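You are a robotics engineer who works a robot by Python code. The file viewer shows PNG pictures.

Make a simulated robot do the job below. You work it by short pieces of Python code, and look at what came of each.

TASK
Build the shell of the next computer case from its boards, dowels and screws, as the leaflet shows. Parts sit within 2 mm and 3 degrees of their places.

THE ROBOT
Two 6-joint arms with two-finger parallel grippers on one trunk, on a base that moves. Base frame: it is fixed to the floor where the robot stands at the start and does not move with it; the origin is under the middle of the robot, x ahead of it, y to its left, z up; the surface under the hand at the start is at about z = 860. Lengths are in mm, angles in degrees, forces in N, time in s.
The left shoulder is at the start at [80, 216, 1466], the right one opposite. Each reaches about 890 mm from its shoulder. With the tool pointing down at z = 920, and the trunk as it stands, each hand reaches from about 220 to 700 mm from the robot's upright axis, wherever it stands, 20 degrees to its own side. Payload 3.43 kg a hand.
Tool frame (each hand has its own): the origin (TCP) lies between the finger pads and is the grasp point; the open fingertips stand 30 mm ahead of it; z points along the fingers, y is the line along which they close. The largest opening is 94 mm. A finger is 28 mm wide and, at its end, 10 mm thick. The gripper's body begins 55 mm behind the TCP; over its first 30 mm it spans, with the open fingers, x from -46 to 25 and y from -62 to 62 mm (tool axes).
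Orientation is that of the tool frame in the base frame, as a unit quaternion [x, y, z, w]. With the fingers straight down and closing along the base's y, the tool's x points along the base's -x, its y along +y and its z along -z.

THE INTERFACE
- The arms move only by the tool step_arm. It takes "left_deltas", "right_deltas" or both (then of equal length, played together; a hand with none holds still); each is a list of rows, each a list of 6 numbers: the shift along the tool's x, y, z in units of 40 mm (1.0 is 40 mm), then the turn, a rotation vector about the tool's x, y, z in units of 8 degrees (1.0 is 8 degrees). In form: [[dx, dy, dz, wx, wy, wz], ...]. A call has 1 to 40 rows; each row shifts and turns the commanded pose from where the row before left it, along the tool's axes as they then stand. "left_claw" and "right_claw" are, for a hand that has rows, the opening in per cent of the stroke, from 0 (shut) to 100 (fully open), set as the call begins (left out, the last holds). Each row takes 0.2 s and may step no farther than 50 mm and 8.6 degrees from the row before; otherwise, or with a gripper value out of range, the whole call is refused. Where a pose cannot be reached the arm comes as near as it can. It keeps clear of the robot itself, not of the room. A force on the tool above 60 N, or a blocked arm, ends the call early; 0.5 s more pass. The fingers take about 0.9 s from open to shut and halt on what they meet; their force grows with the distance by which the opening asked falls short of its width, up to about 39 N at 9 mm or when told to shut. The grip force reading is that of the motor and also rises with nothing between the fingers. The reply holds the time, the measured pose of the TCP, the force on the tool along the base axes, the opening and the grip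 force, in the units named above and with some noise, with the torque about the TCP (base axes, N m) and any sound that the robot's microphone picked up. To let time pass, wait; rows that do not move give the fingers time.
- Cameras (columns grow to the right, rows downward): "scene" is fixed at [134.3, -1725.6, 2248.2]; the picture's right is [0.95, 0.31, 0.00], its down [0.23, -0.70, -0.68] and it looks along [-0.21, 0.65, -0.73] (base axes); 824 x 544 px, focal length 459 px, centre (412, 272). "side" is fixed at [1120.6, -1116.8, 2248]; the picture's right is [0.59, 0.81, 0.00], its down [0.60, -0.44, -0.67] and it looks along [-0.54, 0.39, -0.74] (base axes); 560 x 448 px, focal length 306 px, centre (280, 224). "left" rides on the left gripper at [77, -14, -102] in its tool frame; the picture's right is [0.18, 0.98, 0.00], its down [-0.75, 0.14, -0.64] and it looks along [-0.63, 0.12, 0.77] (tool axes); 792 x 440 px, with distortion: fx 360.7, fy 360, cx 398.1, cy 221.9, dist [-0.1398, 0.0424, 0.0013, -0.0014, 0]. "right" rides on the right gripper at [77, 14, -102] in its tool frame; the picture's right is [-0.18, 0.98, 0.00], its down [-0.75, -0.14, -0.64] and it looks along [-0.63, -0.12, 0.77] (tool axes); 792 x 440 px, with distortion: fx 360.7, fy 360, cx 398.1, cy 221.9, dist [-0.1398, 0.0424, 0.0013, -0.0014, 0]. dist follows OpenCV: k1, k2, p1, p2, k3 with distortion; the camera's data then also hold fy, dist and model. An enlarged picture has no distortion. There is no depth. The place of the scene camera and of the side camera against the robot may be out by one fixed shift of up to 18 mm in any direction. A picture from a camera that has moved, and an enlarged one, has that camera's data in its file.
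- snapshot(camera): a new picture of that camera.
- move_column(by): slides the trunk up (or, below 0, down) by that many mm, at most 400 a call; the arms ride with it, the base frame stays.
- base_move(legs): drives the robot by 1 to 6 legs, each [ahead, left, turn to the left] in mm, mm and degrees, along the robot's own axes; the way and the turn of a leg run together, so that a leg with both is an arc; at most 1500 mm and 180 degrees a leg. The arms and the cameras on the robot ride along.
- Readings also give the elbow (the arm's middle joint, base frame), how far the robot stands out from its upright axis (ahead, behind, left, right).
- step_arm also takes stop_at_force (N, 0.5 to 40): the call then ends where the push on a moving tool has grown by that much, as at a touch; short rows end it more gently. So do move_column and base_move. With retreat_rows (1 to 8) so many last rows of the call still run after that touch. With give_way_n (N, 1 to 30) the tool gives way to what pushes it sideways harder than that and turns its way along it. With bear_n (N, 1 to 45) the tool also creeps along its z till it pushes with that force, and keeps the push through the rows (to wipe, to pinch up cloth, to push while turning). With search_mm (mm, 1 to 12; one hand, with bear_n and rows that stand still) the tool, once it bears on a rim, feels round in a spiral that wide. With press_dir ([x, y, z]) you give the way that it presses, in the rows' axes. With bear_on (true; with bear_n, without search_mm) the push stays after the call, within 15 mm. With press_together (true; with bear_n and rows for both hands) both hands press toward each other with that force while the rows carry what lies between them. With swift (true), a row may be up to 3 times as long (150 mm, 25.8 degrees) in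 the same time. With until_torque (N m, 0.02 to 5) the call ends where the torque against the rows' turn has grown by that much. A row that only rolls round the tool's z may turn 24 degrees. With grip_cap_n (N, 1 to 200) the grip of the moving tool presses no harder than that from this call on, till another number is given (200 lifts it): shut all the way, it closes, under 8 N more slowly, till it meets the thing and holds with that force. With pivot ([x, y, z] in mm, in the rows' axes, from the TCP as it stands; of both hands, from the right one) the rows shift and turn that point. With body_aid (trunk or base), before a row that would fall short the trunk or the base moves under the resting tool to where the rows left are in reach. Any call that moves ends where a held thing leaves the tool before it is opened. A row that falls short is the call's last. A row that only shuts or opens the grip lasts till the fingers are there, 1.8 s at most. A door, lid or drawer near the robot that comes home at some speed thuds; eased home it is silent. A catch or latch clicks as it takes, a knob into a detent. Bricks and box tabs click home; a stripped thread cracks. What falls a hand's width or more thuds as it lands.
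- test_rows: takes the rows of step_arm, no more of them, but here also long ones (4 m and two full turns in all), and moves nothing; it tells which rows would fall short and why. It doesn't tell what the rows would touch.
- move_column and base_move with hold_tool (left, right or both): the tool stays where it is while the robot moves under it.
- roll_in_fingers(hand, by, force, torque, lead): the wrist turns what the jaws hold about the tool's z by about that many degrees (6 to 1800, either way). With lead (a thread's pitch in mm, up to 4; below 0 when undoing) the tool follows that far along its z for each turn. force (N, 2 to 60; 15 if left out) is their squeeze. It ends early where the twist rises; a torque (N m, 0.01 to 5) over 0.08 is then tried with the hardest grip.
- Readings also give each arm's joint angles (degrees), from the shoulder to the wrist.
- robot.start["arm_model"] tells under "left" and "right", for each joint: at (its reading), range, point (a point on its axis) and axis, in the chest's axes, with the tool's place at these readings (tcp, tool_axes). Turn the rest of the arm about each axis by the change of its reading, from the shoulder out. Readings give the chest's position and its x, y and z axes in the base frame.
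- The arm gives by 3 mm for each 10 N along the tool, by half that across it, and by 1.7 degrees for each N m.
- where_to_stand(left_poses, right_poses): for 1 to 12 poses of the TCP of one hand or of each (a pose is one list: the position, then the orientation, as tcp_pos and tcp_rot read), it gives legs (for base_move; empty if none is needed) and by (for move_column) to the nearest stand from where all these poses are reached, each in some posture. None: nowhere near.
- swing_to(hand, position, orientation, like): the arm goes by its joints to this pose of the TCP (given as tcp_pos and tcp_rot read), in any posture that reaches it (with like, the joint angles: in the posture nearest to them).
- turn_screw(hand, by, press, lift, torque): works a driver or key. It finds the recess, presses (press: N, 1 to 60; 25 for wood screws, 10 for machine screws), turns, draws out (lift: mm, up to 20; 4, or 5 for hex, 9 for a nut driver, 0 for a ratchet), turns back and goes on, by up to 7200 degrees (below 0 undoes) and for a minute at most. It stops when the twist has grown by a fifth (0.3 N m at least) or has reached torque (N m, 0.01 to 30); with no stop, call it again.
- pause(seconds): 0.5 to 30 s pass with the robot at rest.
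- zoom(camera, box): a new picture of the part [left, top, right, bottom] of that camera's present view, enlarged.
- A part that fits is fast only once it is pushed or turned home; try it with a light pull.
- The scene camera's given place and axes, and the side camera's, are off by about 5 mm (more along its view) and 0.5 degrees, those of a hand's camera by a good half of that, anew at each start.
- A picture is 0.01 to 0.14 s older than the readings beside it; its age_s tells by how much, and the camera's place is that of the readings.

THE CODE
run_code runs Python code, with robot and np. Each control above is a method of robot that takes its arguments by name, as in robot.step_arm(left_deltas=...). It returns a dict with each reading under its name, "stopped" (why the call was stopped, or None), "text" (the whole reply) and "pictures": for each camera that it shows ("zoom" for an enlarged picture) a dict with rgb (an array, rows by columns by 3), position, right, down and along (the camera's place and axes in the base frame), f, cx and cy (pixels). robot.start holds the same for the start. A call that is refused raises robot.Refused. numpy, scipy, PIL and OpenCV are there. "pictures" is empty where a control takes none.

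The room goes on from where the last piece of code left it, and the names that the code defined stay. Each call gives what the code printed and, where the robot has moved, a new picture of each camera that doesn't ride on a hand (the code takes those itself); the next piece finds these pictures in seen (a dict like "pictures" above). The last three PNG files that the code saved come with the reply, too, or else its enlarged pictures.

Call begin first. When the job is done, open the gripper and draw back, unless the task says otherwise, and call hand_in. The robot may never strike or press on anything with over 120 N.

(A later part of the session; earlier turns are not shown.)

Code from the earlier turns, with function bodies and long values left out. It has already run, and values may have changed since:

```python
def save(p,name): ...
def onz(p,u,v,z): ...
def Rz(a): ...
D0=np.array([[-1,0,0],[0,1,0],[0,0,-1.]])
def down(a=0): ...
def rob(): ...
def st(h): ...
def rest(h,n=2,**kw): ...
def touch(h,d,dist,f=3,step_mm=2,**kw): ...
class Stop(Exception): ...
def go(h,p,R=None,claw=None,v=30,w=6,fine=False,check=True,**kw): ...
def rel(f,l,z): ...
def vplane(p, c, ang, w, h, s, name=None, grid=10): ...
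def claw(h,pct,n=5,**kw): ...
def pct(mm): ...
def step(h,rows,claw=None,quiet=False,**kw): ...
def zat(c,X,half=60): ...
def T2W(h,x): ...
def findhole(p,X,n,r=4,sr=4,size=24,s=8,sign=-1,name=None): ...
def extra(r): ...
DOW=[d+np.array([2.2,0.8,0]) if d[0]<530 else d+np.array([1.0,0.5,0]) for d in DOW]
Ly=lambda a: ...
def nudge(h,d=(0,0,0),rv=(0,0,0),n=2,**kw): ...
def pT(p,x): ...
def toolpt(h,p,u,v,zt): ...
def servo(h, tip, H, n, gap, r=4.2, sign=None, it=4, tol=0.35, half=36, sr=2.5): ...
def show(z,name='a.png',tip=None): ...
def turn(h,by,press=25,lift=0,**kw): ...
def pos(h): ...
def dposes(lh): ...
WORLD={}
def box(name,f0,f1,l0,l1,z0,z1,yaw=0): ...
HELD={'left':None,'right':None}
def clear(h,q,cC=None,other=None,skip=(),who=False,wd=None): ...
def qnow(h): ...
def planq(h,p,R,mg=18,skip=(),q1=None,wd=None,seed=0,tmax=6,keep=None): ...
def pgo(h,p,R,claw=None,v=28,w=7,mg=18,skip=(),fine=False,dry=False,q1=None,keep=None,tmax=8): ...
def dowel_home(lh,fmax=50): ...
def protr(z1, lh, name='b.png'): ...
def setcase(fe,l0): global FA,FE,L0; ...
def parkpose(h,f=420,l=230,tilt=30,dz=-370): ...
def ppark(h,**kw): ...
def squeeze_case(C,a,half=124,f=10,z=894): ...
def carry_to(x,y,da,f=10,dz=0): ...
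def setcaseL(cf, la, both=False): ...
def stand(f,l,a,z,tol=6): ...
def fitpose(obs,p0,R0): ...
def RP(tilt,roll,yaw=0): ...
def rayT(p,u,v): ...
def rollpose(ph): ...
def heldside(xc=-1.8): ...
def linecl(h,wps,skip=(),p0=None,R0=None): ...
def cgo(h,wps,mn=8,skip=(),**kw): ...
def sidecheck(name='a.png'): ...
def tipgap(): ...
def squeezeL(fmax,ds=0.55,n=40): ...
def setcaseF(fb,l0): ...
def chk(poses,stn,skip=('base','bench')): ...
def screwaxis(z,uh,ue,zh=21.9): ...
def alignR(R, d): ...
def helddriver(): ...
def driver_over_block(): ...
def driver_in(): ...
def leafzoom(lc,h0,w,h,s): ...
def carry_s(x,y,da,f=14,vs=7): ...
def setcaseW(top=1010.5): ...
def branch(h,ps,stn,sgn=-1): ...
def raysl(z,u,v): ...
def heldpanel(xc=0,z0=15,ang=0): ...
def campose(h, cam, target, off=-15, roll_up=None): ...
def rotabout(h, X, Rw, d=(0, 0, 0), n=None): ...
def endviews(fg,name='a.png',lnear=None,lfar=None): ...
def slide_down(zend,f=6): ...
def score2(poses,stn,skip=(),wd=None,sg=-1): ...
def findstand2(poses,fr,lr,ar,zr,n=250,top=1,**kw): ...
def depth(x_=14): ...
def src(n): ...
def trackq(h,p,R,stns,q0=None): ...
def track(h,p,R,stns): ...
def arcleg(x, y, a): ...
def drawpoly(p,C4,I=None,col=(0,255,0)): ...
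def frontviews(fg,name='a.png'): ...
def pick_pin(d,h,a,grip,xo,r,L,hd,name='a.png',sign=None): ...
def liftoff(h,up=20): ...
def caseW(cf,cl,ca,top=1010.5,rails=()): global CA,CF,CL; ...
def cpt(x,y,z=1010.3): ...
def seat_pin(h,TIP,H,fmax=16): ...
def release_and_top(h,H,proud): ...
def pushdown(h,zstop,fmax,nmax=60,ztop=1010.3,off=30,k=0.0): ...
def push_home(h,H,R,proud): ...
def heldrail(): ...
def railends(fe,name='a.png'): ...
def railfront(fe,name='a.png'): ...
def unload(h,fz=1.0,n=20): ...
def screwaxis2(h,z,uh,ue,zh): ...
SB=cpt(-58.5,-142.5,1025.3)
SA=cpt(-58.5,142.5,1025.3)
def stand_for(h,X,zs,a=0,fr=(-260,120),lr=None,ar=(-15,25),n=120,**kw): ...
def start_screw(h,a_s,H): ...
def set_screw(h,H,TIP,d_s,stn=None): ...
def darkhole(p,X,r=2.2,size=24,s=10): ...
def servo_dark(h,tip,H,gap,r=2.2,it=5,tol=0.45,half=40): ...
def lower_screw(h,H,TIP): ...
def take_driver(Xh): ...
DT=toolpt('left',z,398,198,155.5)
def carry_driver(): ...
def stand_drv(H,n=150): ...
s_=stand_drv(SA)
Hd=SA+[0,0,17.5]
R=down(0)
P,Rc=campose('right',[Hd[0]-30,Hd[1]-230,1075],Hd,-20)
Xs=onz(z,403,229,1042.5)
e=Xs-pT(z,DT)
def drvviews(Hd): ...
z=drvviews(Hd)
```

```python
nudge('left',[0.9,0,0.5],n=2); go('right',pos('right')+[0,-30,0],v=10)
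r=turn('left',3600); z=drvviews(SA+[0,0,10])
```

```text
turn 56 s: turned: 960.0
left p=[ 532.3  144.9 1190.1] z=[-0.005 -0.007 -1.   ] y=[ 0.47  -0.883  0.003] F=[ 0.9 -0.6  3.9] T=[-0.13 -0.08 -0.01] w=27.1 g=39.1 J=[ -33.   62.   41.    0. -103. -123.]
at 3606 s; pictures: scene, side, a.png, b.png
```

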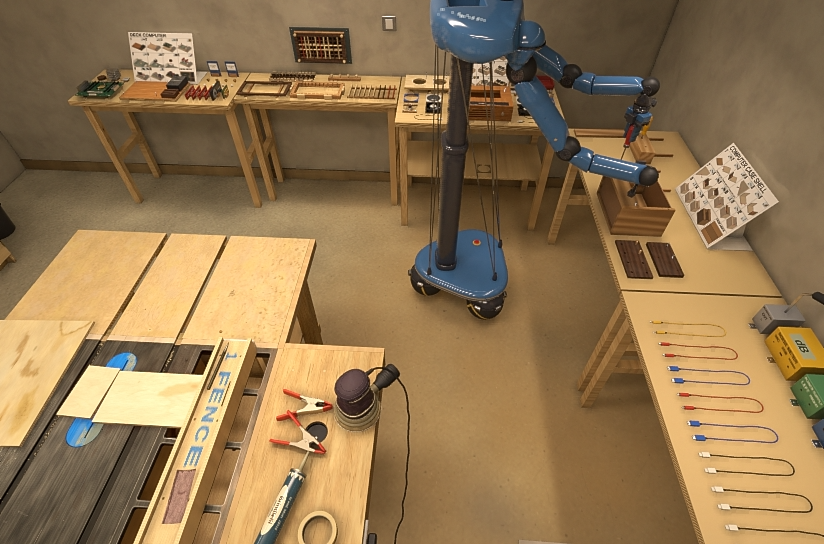

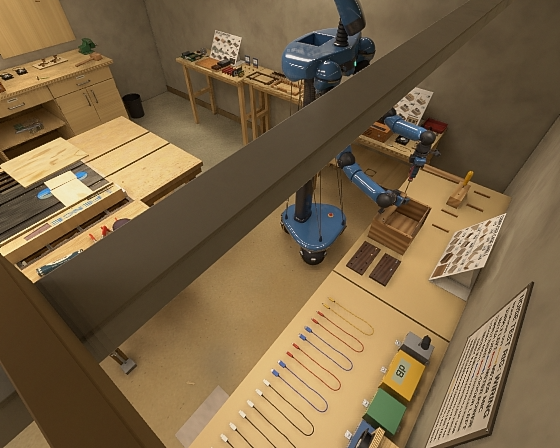

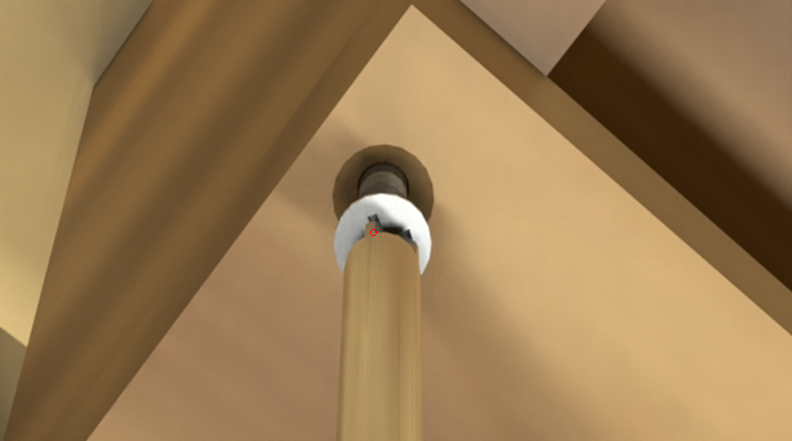

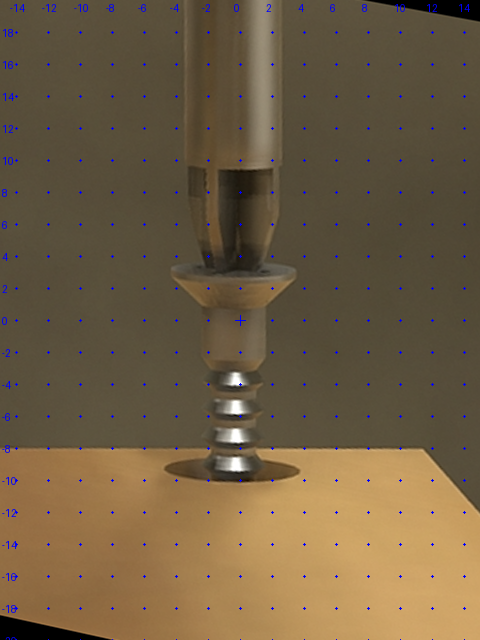

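```python
def drive_screw(H,n=3):
    for i in range(n):
        r=turn('left',3600); t=extra(r)
        if 'twist' in t or 'amiss' in t or r['stopped'] or len(t)>20: break
    return drvviews(H+[0,0,6])
z=drive_screw(SA,2)
```

```text
turn 50 s: turned: 1021.0
left p=[ 533.7  145.2 1183.4] z=[-0.012 -0.011 -1.   ] y=[ 0.696 -0.718  0.   ] F=[ 0.1 -0.7  5.5] T=[-0.11 -0.13  0.01] w=27.1 g=39.7 J=[ -33.   62.   40.    1. -102. -107.]
turn 49 s: turned: 958.0
left p=[ 531.9  145.1 1177.4] z=[-0.001 -0.003 -1.   ] y=[ 0.865 -0.502  0.   ] F=[1.  0.2 6.1] T=[-0.01 -0.12  0.01] w=27.1 g=38.8 J=[ -33.   61.   40.    0. -101.  -91.]
at 3705 s; pictures: scene, side, a.png, b.png
```

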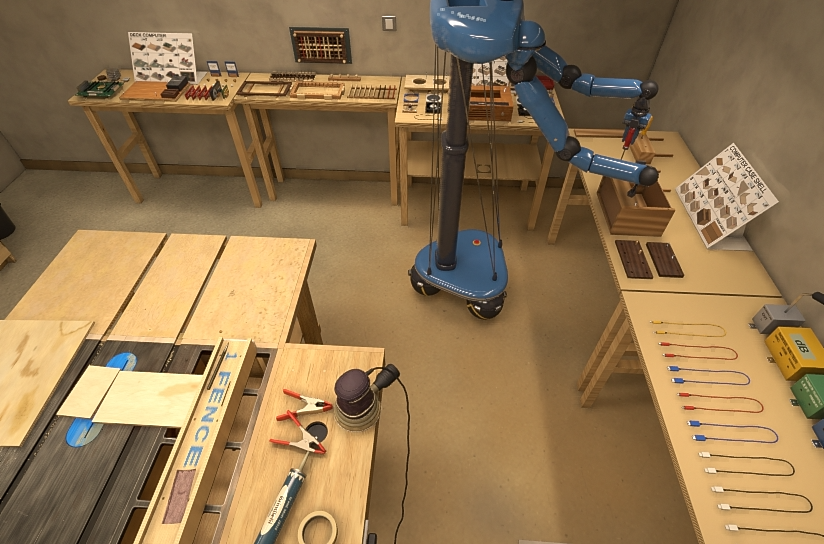

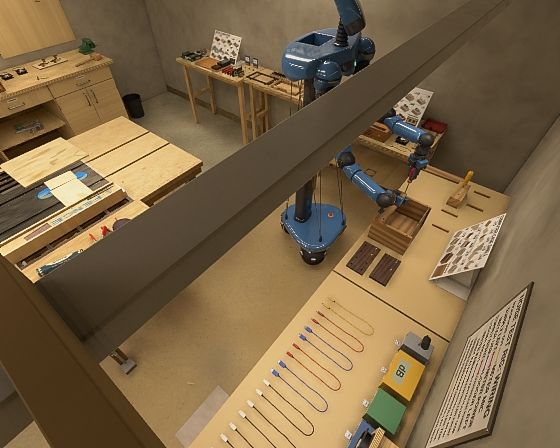

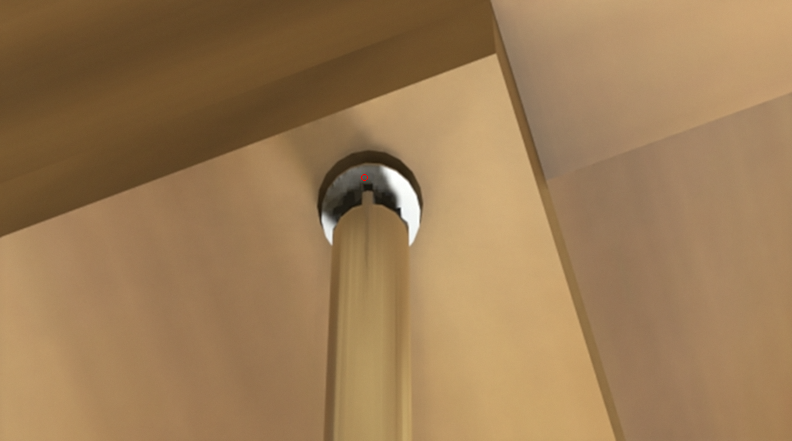

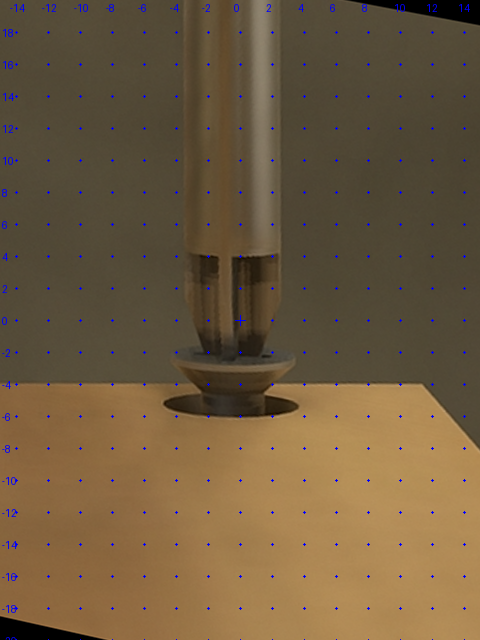

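```python
z=drive_screw(SA,1)
```

```text
turn 32 s: turned: 663.0 | stopped: the twist has grown
left p=[ 534.5  145.6 1173.4] z=[-0.006 -0.006 -1.   ] y=[ 0.946 -0.324 -0.004] F=[-1.3 -0.6  3.4] T=[-0.01  0.2   0.03] w=26.7 g=38.7 J=[ -33.   61.   38.    0. -100.  -80.]
at 3737 s; pictures: scene, side, a.png, b.png
```

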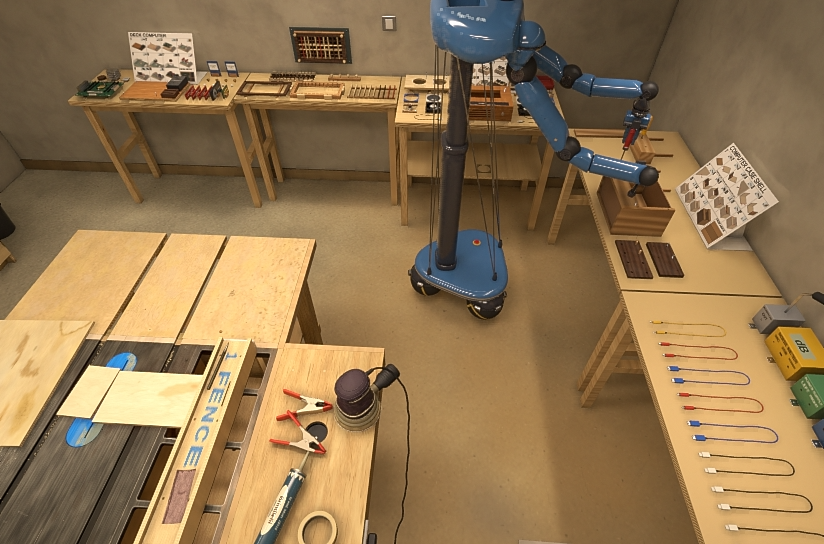

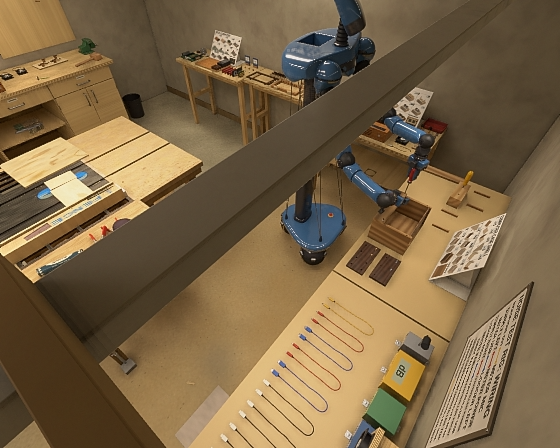

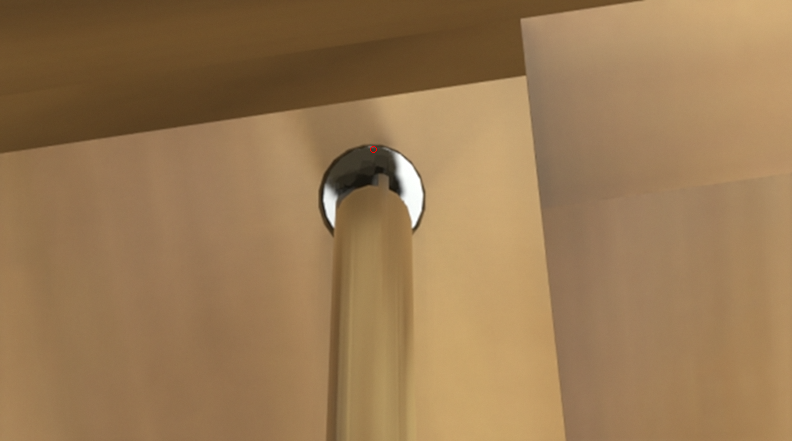

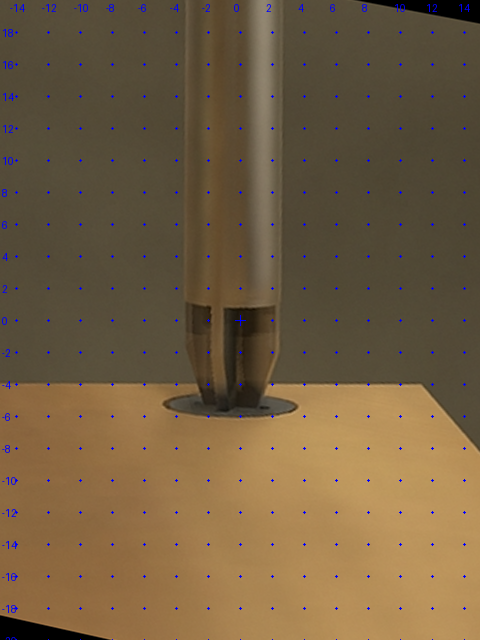

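```python
nudge('left',[0,0,10],n=1); nudge('left',[0,0,25],n=1); WORLD.pop('scrA',None)
go('left',pos('left'),down(0),w=8); rest('left',2)
zr=zat('right',T2W('left',[0,0,151]),30); vplane(zr,T2W('left',[0,0,151]),90,30,40,16,'b.png',grid=2)
z=zat('left',T2W('left',[0,0,145]),32); show(z,'a.png',DT)
```

```text
at 3742 s; pictures: scene, side, b.png, a.png
```

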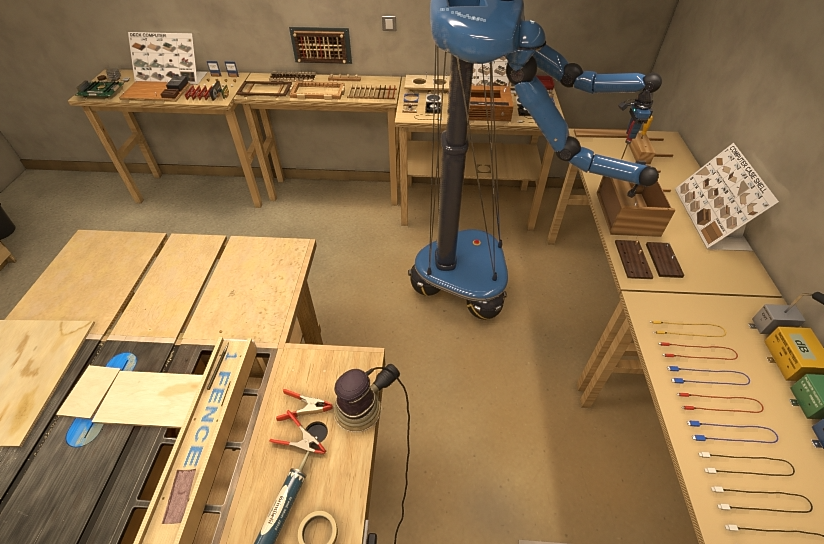

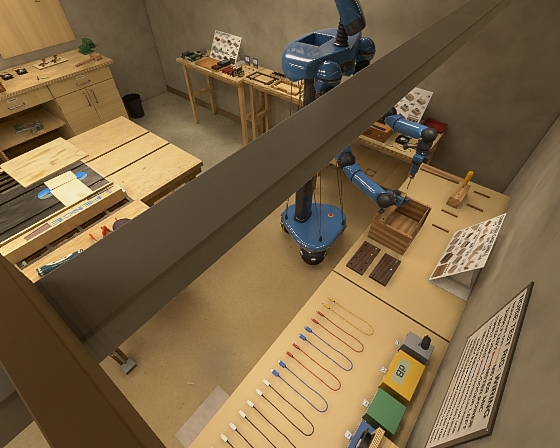

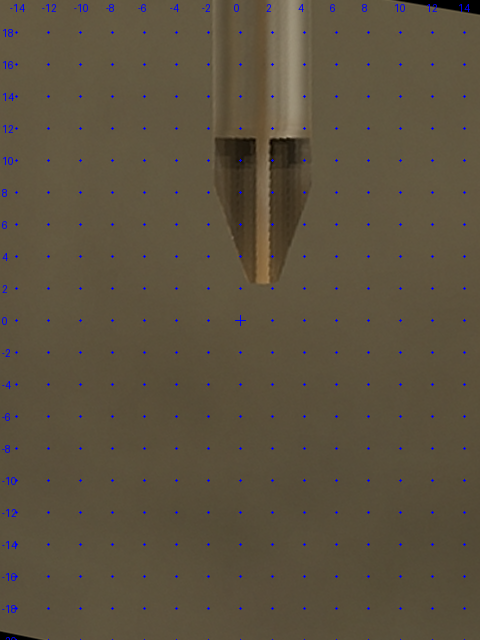

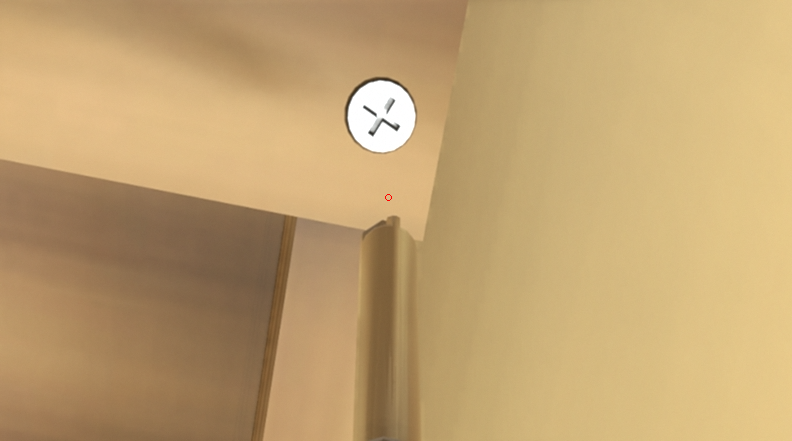

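```python
DT=toolpt('left',z,388,224,150.3); print(DT)
def goto_screw(H,stn,rightview=True,proud=17.3):
    ppark('right',claw=pct(36)); 
    if stn is not None: carry_driver(); stand(*stn)
    Hd=H+[0,0,proud]; R=down(0)
    pgo('left',Hd+[0,0,20]-R@DT,R,mg=10,fine=True,v=20); rest('left',2); print(st('left'))
    z=zat('left',Hd,32); show(z,'a.png',DT)
    P,Rc=campose('right',[Hd[0]-30,Hd[1]-260,1075],Hd,-20)
    try:
        pgo('right',P,Rc,claw=pct(80)); rest('right',2); zr=zat('right',Hd+[0,0,5],40); vplane(zr,Hd+[0,0,5],90,40,56,12,'b.png',grid=2)
    except Exception as ex: print(ex)
    return z
z=goto_screw(SB,(-103,245-285,4,1503))
```

```text
[ -1.099   0.944 150.3  ]
  left via3 39 rows, tcp box [ 296.  147. 1144.] [ 640.  534. 1206.]
drive None  [-98.4 -37.9   4.4]
  left via3 37 rows, tcp box [ 299. -142. 1154.] [ 614.  251. 1228.]
left p=[ 528.6 -141.6 1212.8] z=[ 0.002 -0.    -1.   ] y=[-0.  1. -0.] F=[-0.4  0.3 -0.4] T=[0.   0.   0.02] w=27.0 g=38.7 J=[ -34.   62.   45.   -0. -107.   30.]
at 3772 s; pictures: scene, side, a.png, b.png
```

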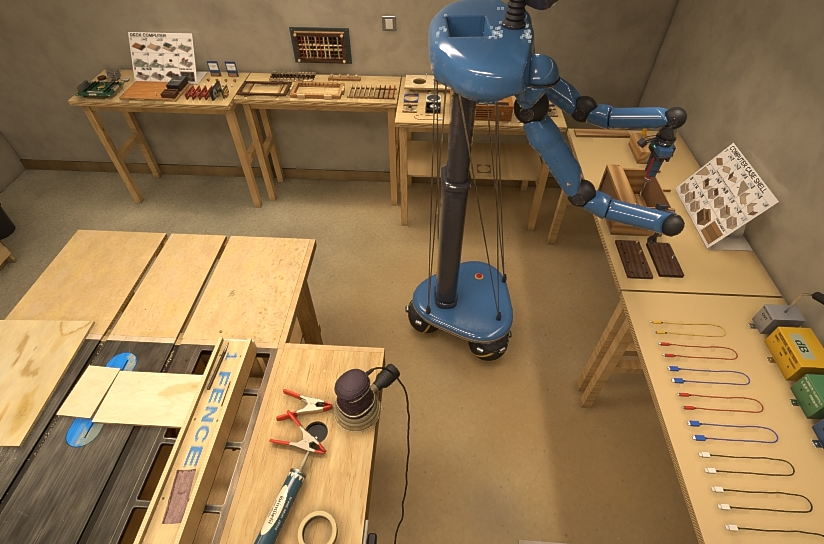

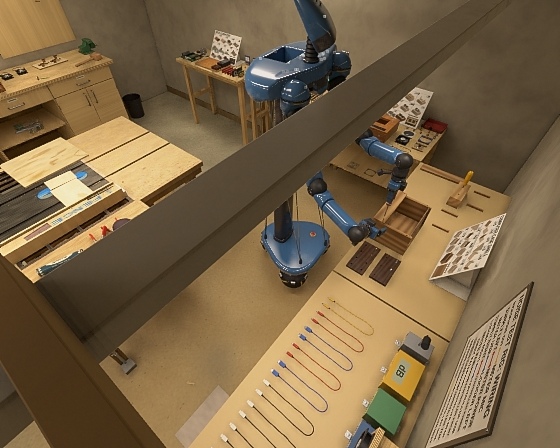

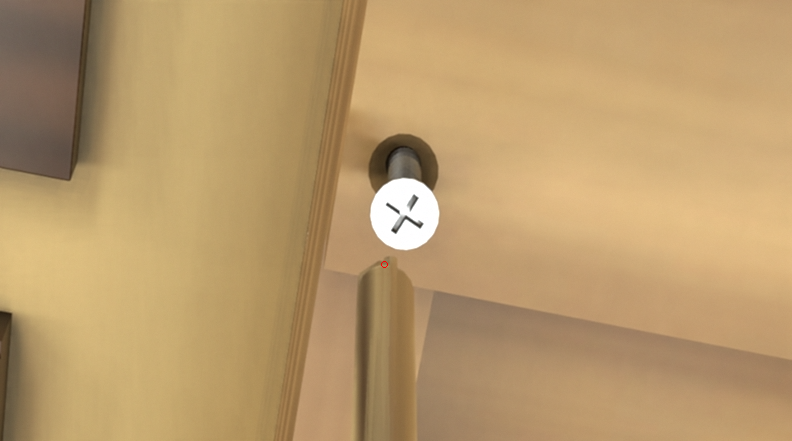

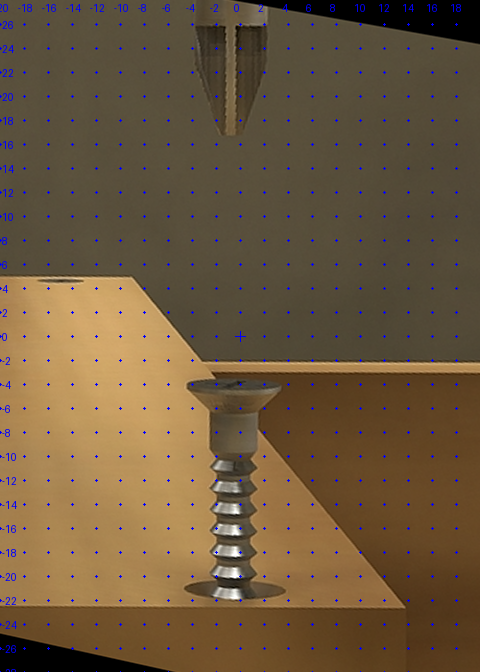

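```python
Xs=onz(z,404,213,1042.5); e=Xs-pT(z,DT); print(Xs,e)
nudge('left',[0.3,e[1]*0.9,-15.5],n=3); print(st('left')); z=drvviews(SB+[0,0,17.3])
```

```text
[ 529.059 -140.204 1042.5  ] [ -0.059   2.113 -18.989]
left p=[ 530.3 -139.3 1197.1] z=[ 0.002 -0.    -1.   ] y=[-0.  1. -0.] F=[-0.4  0.7 -1.2] T=[-0.01  0.    0.  ] w=27.0 g=39.3 J=[ -34.   60.   44.   -0. -105.   30.]
at 3773 s; pictures: scene, side, a.png, b.png
```

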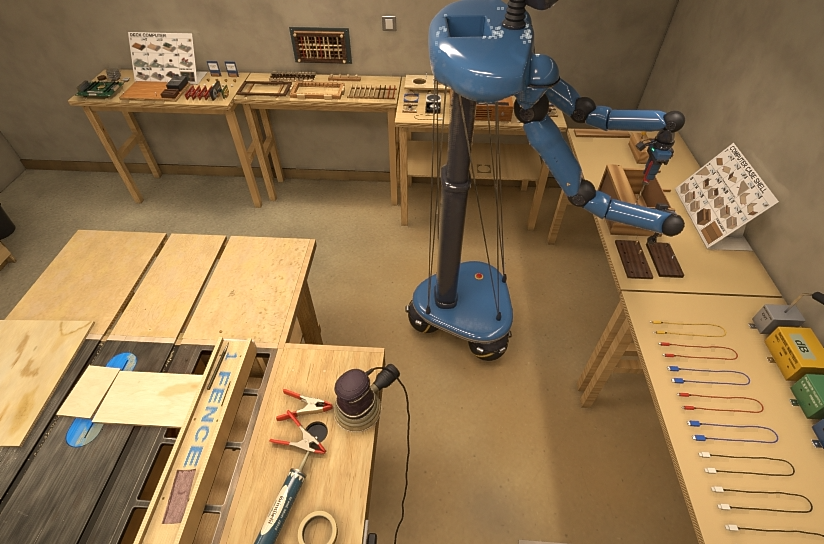

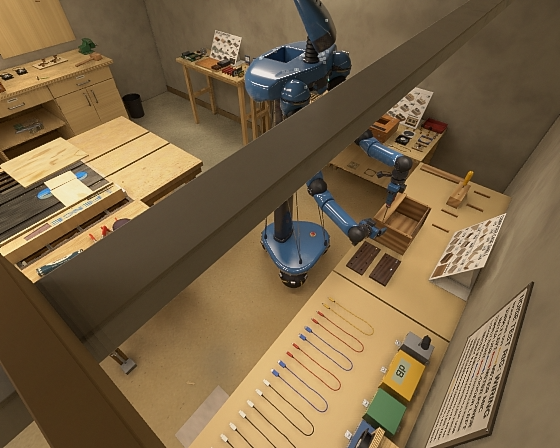

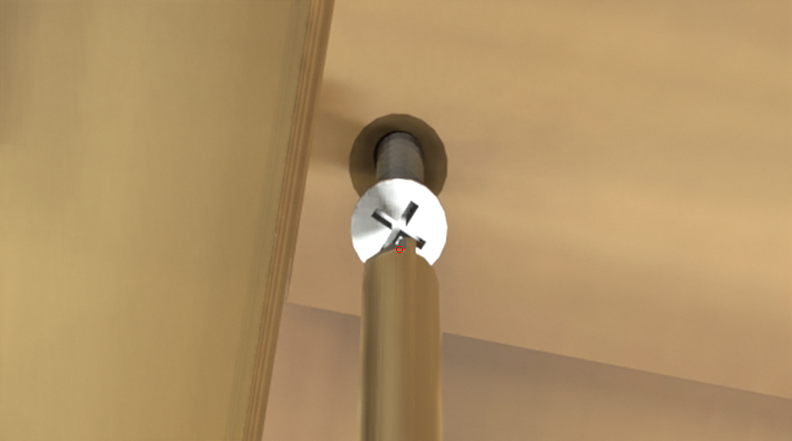

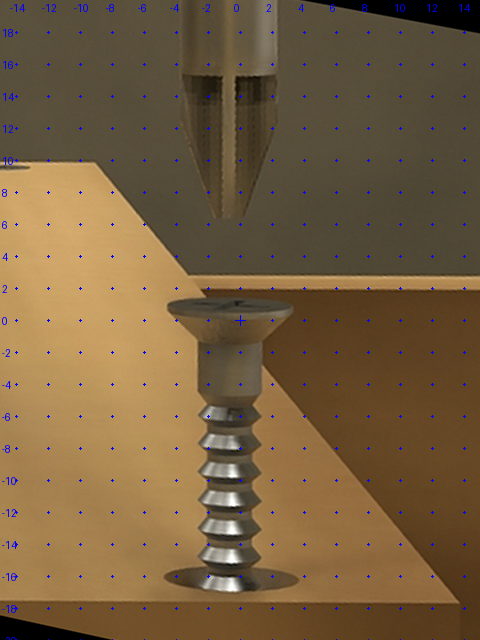

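```python
z=drive_screw(SB,2)
```

```text
turn 57 s: turned: 980.0
left p=[ 529.6 -140.1 1184.4] z=[-0.     0.002 -1.   ] y=[ 0.424 -0.906 -0.002] F=[-0.1 -0.5  4.2] T=[-0.09 -0.05 -0.04] w=27.0 g=39.0 J=[ -34.   60.   42.   -0. -103. -125.]
turn 49 s: turned: 1030.0
left p=[ 528.7 -139.9 1179.8] z=[ 0.008 -0.    -1.   ] y=[ 0.662 -0.75   0.006] F=[ 0.4 -0.6  3.4] T=[-0.12 -0.18  0.01] w=27.0 g=38.6 J=[ -34.   60.   43.   -0. -102. -109.]
at 3878 s; pictures: scene, side, a.png, b.png
```

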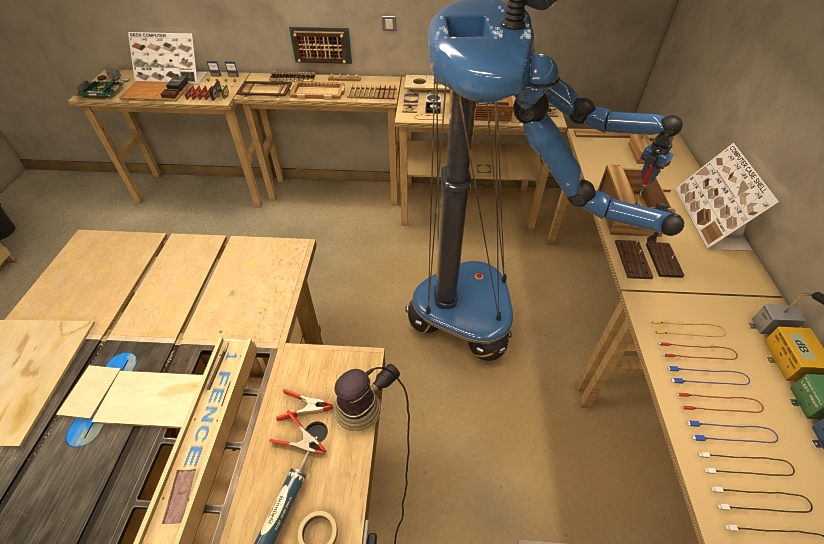

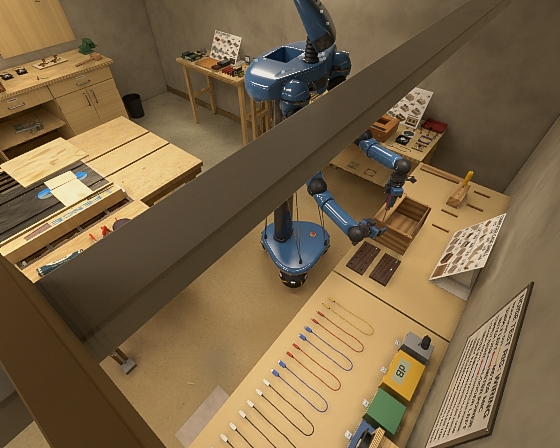

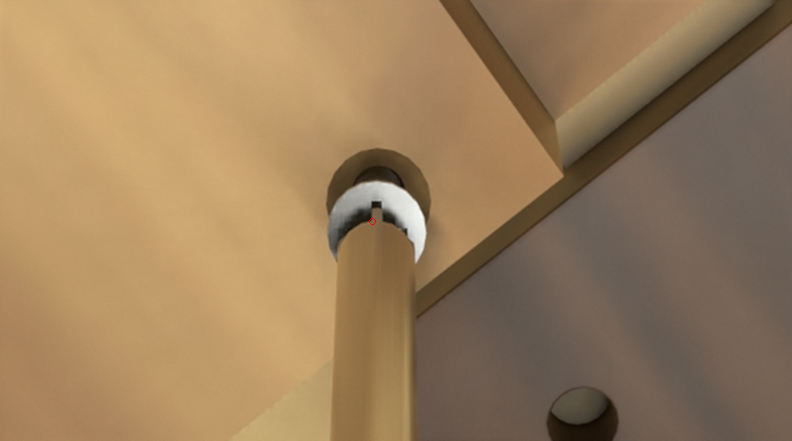

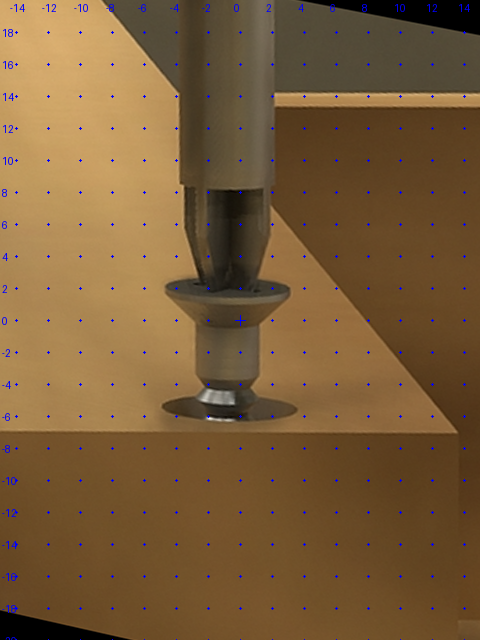

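```python
z=drive_screw(SB,2)
```

```text
turn 56 s: turned: 1200.0
left p=[ 529.2 -137.8 1174. ] z=[ 0.004 -0.    -1.   ] y=[ 0.879 -0.477  0.004] F=[ 1.2 -0.4  4.1] T=[-0.1  -0.15 -0.01] w=27.0 g=38.8 J=[ -34.   60.   42.    0. -102.  -89.]
turn 21 s: turned: 409.0 | stopped: the twist has grown
left p=[ 529.8 -141.2 1172.7] z=[-0.003  0.008 -1.   ] y=[ 0.966  0.259 -0.001] F=[-1.4  1.   4.9] T=[ 0.11  0.26 -0.02] w=27.0 g=39.4 J=[ -34.   60.   40.   -0. -101.  -45.]
at 3955 s; pictures: scene, side, a.png, b.png
```

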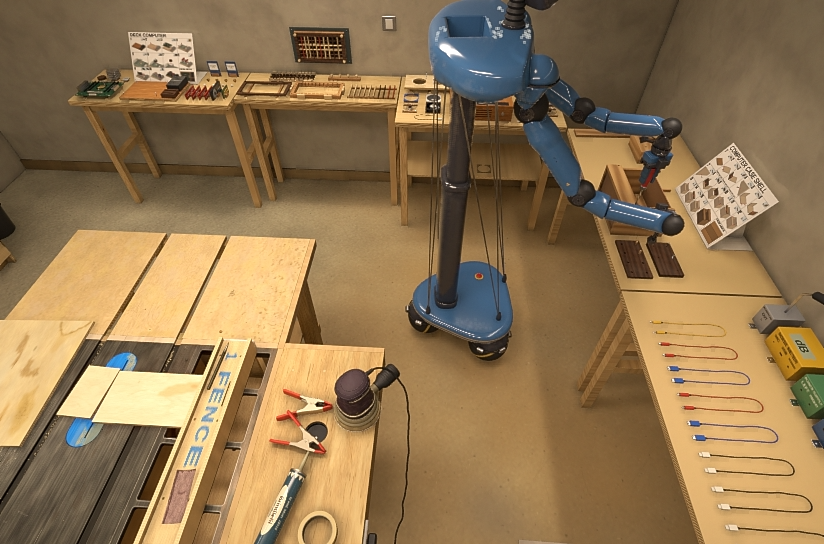

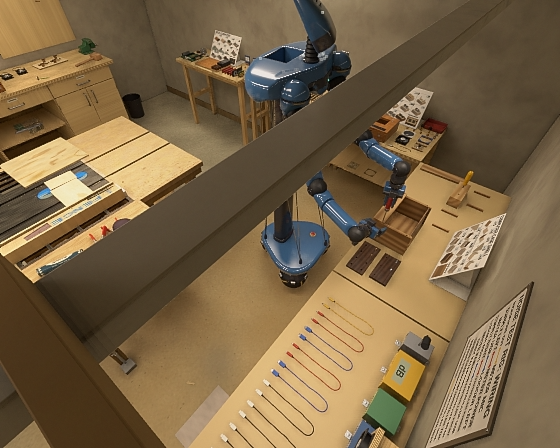

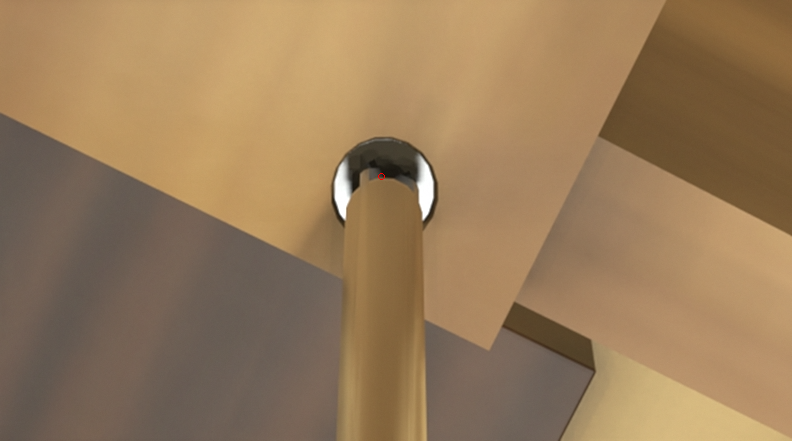

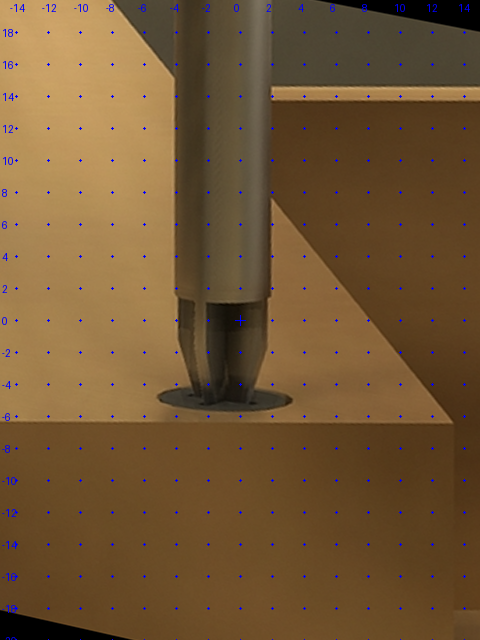

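```python
nudge('left',[0,0,10],n=1); nudge('left',[0,0,25],n=1); WORLD.pop('scrB',None)
go('left',pos('left'),down(0),w=8); rest('left',2)
z=zat('left',T2W('left',[0,0,145]),32); show(z,'a.png',DT)
ppark('right',claw=pct(36)); carry_driver(); stand(105,170,0,1503)
ok=driver_over_block(); print(ok,st('left'))
```

```text
left via2 33 rows, tcp box [ 300. -141. 1133.] [ 581.  253. 1205.]
drive None  [102.6 165.3  -0.3]
   servo [-3.93  0.09 -5.74] 4.87
   servo [-0.27  0.05 -0.13] 5.43
True left p=[ 782.4  465.5 1094. ] z=[ 0.002  0.001 -1.   ] y=[-1.    -0.002 -0.002] F=[-0.2  0.6 -0.1] T=[-0.01  0.02  0.  ] w=27.0 g=38.6 J=[   8.   45.   56.    0. -101.   82.]
at 3979 s; pictures: scene, side, a.png, b.png
```

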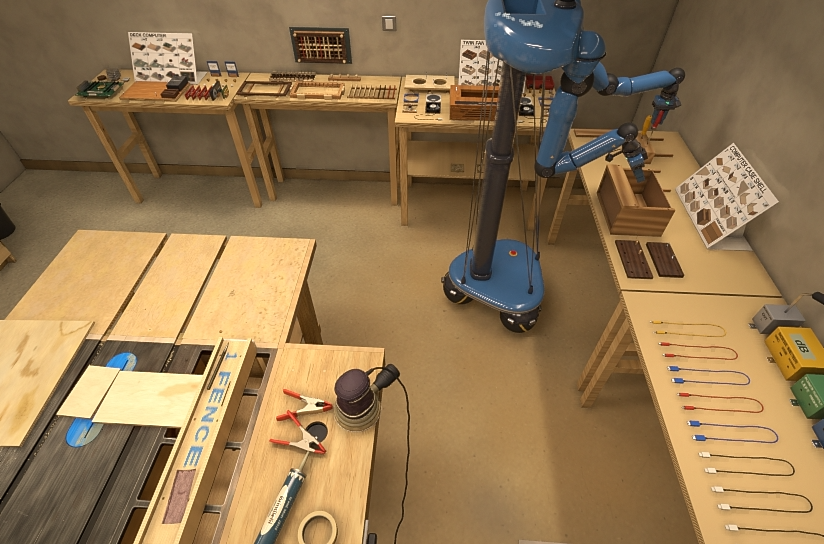

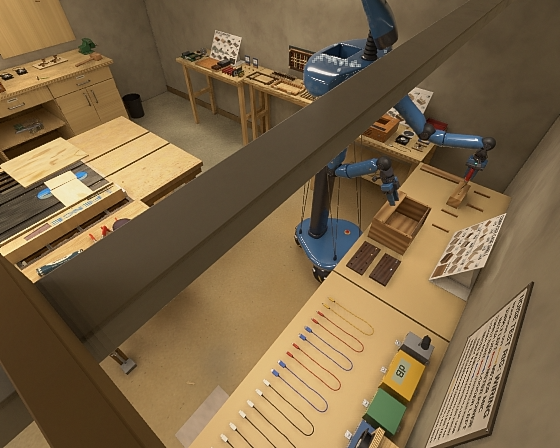

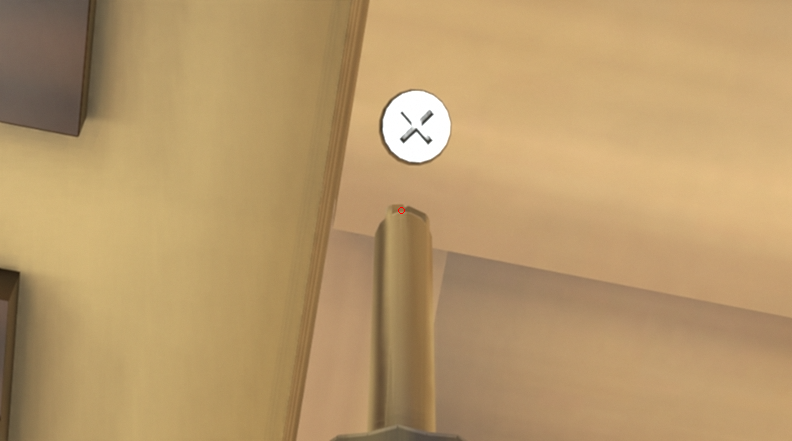

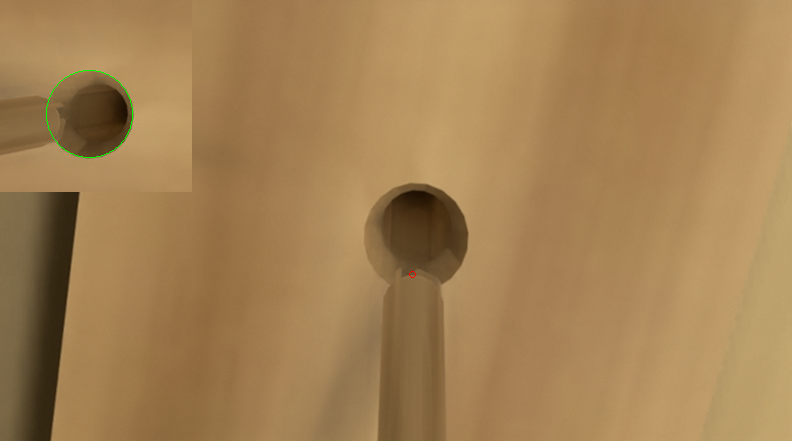

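```python
def driver_in2():
    zh=865.3+DT[2]
    r=touch('left',[0,0,-1],pos('left')[2]-zh-14,f=6,step_mm=2.5); print(st('left'))
    if not r['stopped']: r=touch('left',[0,0,-1],pos('left')[2]-zh+3,f=4,step_mm=0.8); print(st('left'))
    if pos('left')[2]>zh+4: raise Stop('driver not home')
    claw('left',pct(36),3); claw('left',pct(56),3); HELD['left']=None; box('red',768,802,450,487,931,1058)
    go('left',pos('left')+[0,0,90],v=12); rest('left',1); z=zat('left',[785,468,1056],70); save(z,'a.png'); return z
z=driver_in2()
```

```text
left p=[ 781.8  465.2 1029.3] z=[ 0.004  0.008 -1.   ] y=[-1.    -0.002 -0.004] F=[ 0.2  2.5 -0.4] T=[0.26 0.01 0.02] w=27.0 g=39.1 J=[  8.  46.  44.  -0. -89.  82.]
  >> stopped in row 21 (left hand): touch
left p=[ 783.   466.4 1016.6] z=[ 0.001  0.006 -1.   ] y=[-1.    -0.002 -0.001] F=[-0.6 -0.   0.4] T=[0.12 0.06 0.  ] w=27.0 g=38.7 J=[  8.  47.  39.  -0. -86.  82.]
at 3994 s; pictures: scene, side, a.png
```

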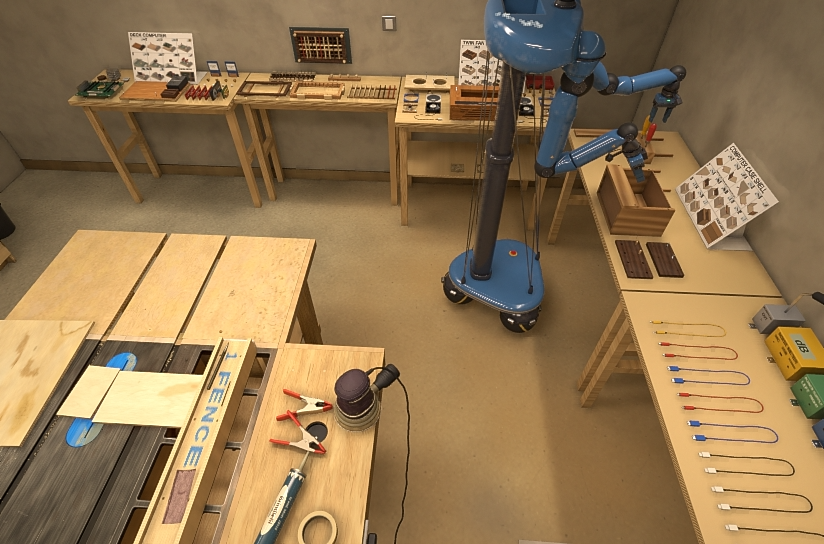

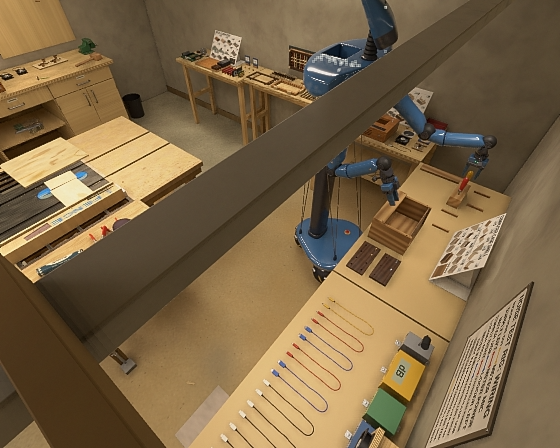

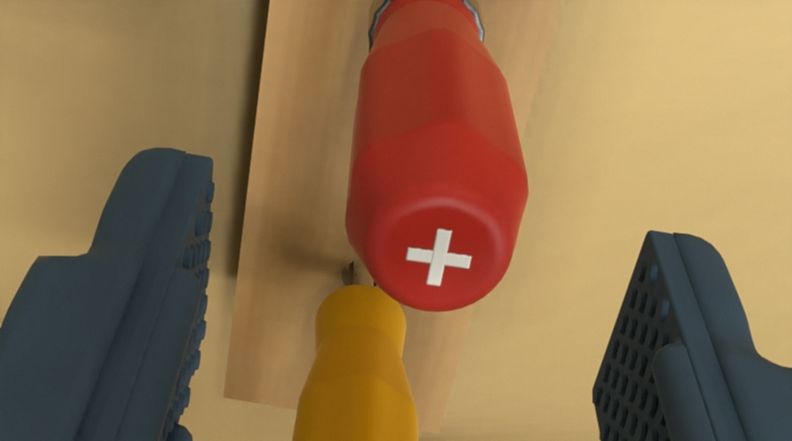

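```python
caseW(590.0,1.8,-0.7,top=1010.5,rails=(-1,))
ppark('left',claw=pct(36)); h='right'
stand(20,-97,7,1465)
TIP,z=pick_pin(DOW[5],'right',0,10,2,2.8,30,(27.5,4)); print(TIP)
```

```text
left via2 17 rows, tcp box [ 524.  393. 1102.] [ 783.  465. 1133.]
drive None  [ 21.  -94.5   6.9]
col None  1464.5
  clearance [(57, 'sideB', 13)]
pin seen [ 565.7 -271.3  890.3] 2.8
right p=[ 568.4 -271.2  910.8] z=[-0.002  0.    -1.   ] y=[0.002 1.    0.   ] F=[0.  0.4 0.5] T=[0.   0.   0.02] w=5.9 g=38.8 J=[  4.  14.  82.   0. -96.   4.] [ 2.67 -0.18 20.51]
[ 2.668  0.    50.505]
at 4017 s; pictures: scene, side, a.png
```

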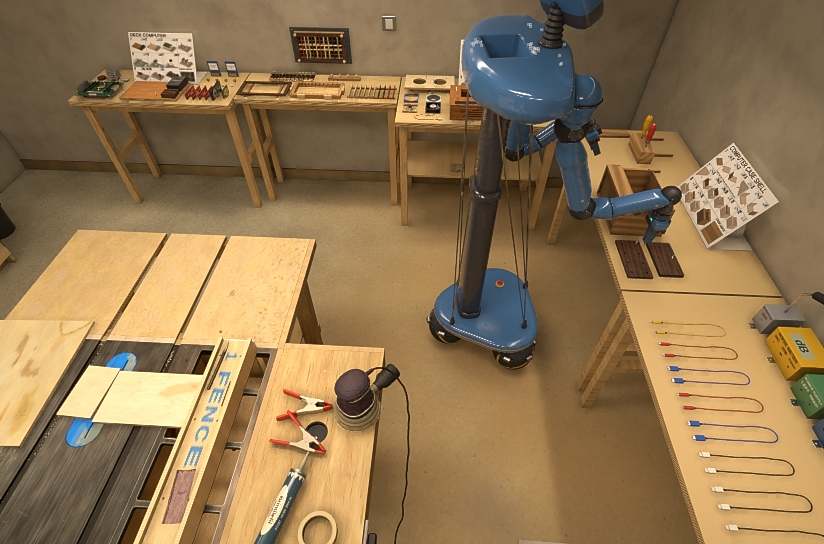

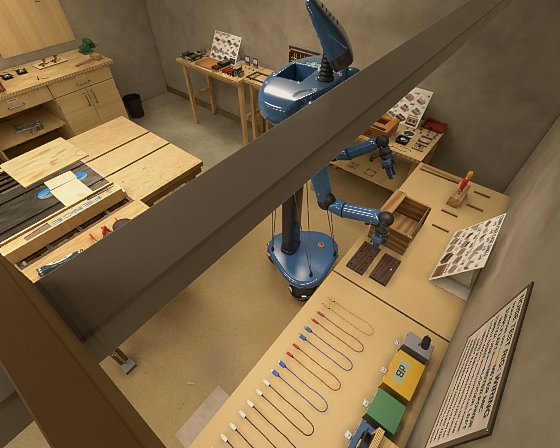

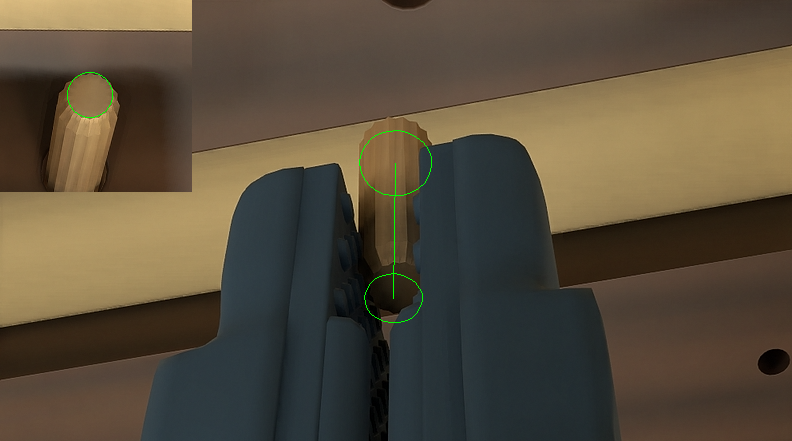

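```python
e1=toolpt('right',z,396,150,48.0); print(e1); TIP=e1+[0,0,2.5]
def set_dowel(h,H,TIP,a=0):
    s_=stand_for(h,H,(82,36),a=a)
    pgo(h,*parkpose(h,dz=-350)); stand(*s_)
    R=down(a)
    pgo(h,H+[0,0,30]-R@TIP,R,mg=8,fine=True); rest(h,2)
    z,ok=servo(h,TIP,H,[0,0,1],20,r=4,sr=6,it=5); show(z,'c.png',TIP); print(st(h))
    if not ok: raise Stop('no hole')
    H=findhole(z,H,[0,0,1],r=4,sr=6)[0]; print(H)
    r=touch(h,[0,0,-1],26,f=4,step_mm=1.2); rest(h,1); dep=H[2]-T2W(h,TIP)[2]; print(st(h),'depth',round(dep,1))
    z=zat(h,H,45); show(z,'a.png',TIP)
    if dep>2.5:
        r=step(h,[[0]*6]*4,bear_n=17); print(st(h),'depth',round(H[2]-T2W(h,TIP)[2],1))
        z=zat(h,H,45); show(z,'b.png',TIP)
    return H
HA2=set_dowel(h,cpt(83.5,142.5),TIP)
```

```text
[ 3.734 -1.113 48.   ]
17.9 [  28.  203.   -7. 1503.]
      ([-23, 49, 48, 0, -97, 15], 165, 'base')
      ([-23, 50, 37, 0, -88, 15], 119, 'base')
col None  1498.6
drive None  [ 31.8 213.4  -7.4]
   servo [ -0.38  -0.92 -10.2 ] 3.98
   servo [-0.85 -0.97 -2.19] 3.99
   servo [-0.05 -0.07 -0.99] 3.98
right p=[ 679.1  143.3 1081.9] z=[ 0.     0.002 -1.   ] y=[0.002 1.    0.002] F=[ 0.5  1.2 -0.4] T=[0.01 0.01 0.02] w=5.9 g=39.1 J=[-22.  49.  47.   0. -96.  15.]
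[ 674.611  143.482 1010.3  ]
right p=[ 677.6  143.7 1057. ] z=[-0.001  0.004 -1.   ] y=[0.002 1.    0.004] F=[ 1.2 -0.8  1.7] T=[ 0.02 -0.01 -0.03] w=5.9 g=39.1 J=[-22.  49.  43.   0. -92.  15.] depth 3.8
right p=[ 678.   142.2 1052.4] z=[ 0.004  0.001 -1.   ] y=[-0.     1.     0.001] F=[-0.2 -0.6 14. ] T=[-0.05  0.09  0.02] w=5.9 g=39.0 J=[-22.  50.  41.   0. -90.  15.] depth 8.4
at 4039 s; pictures: scene, side, c.png, a.png, b.png
```

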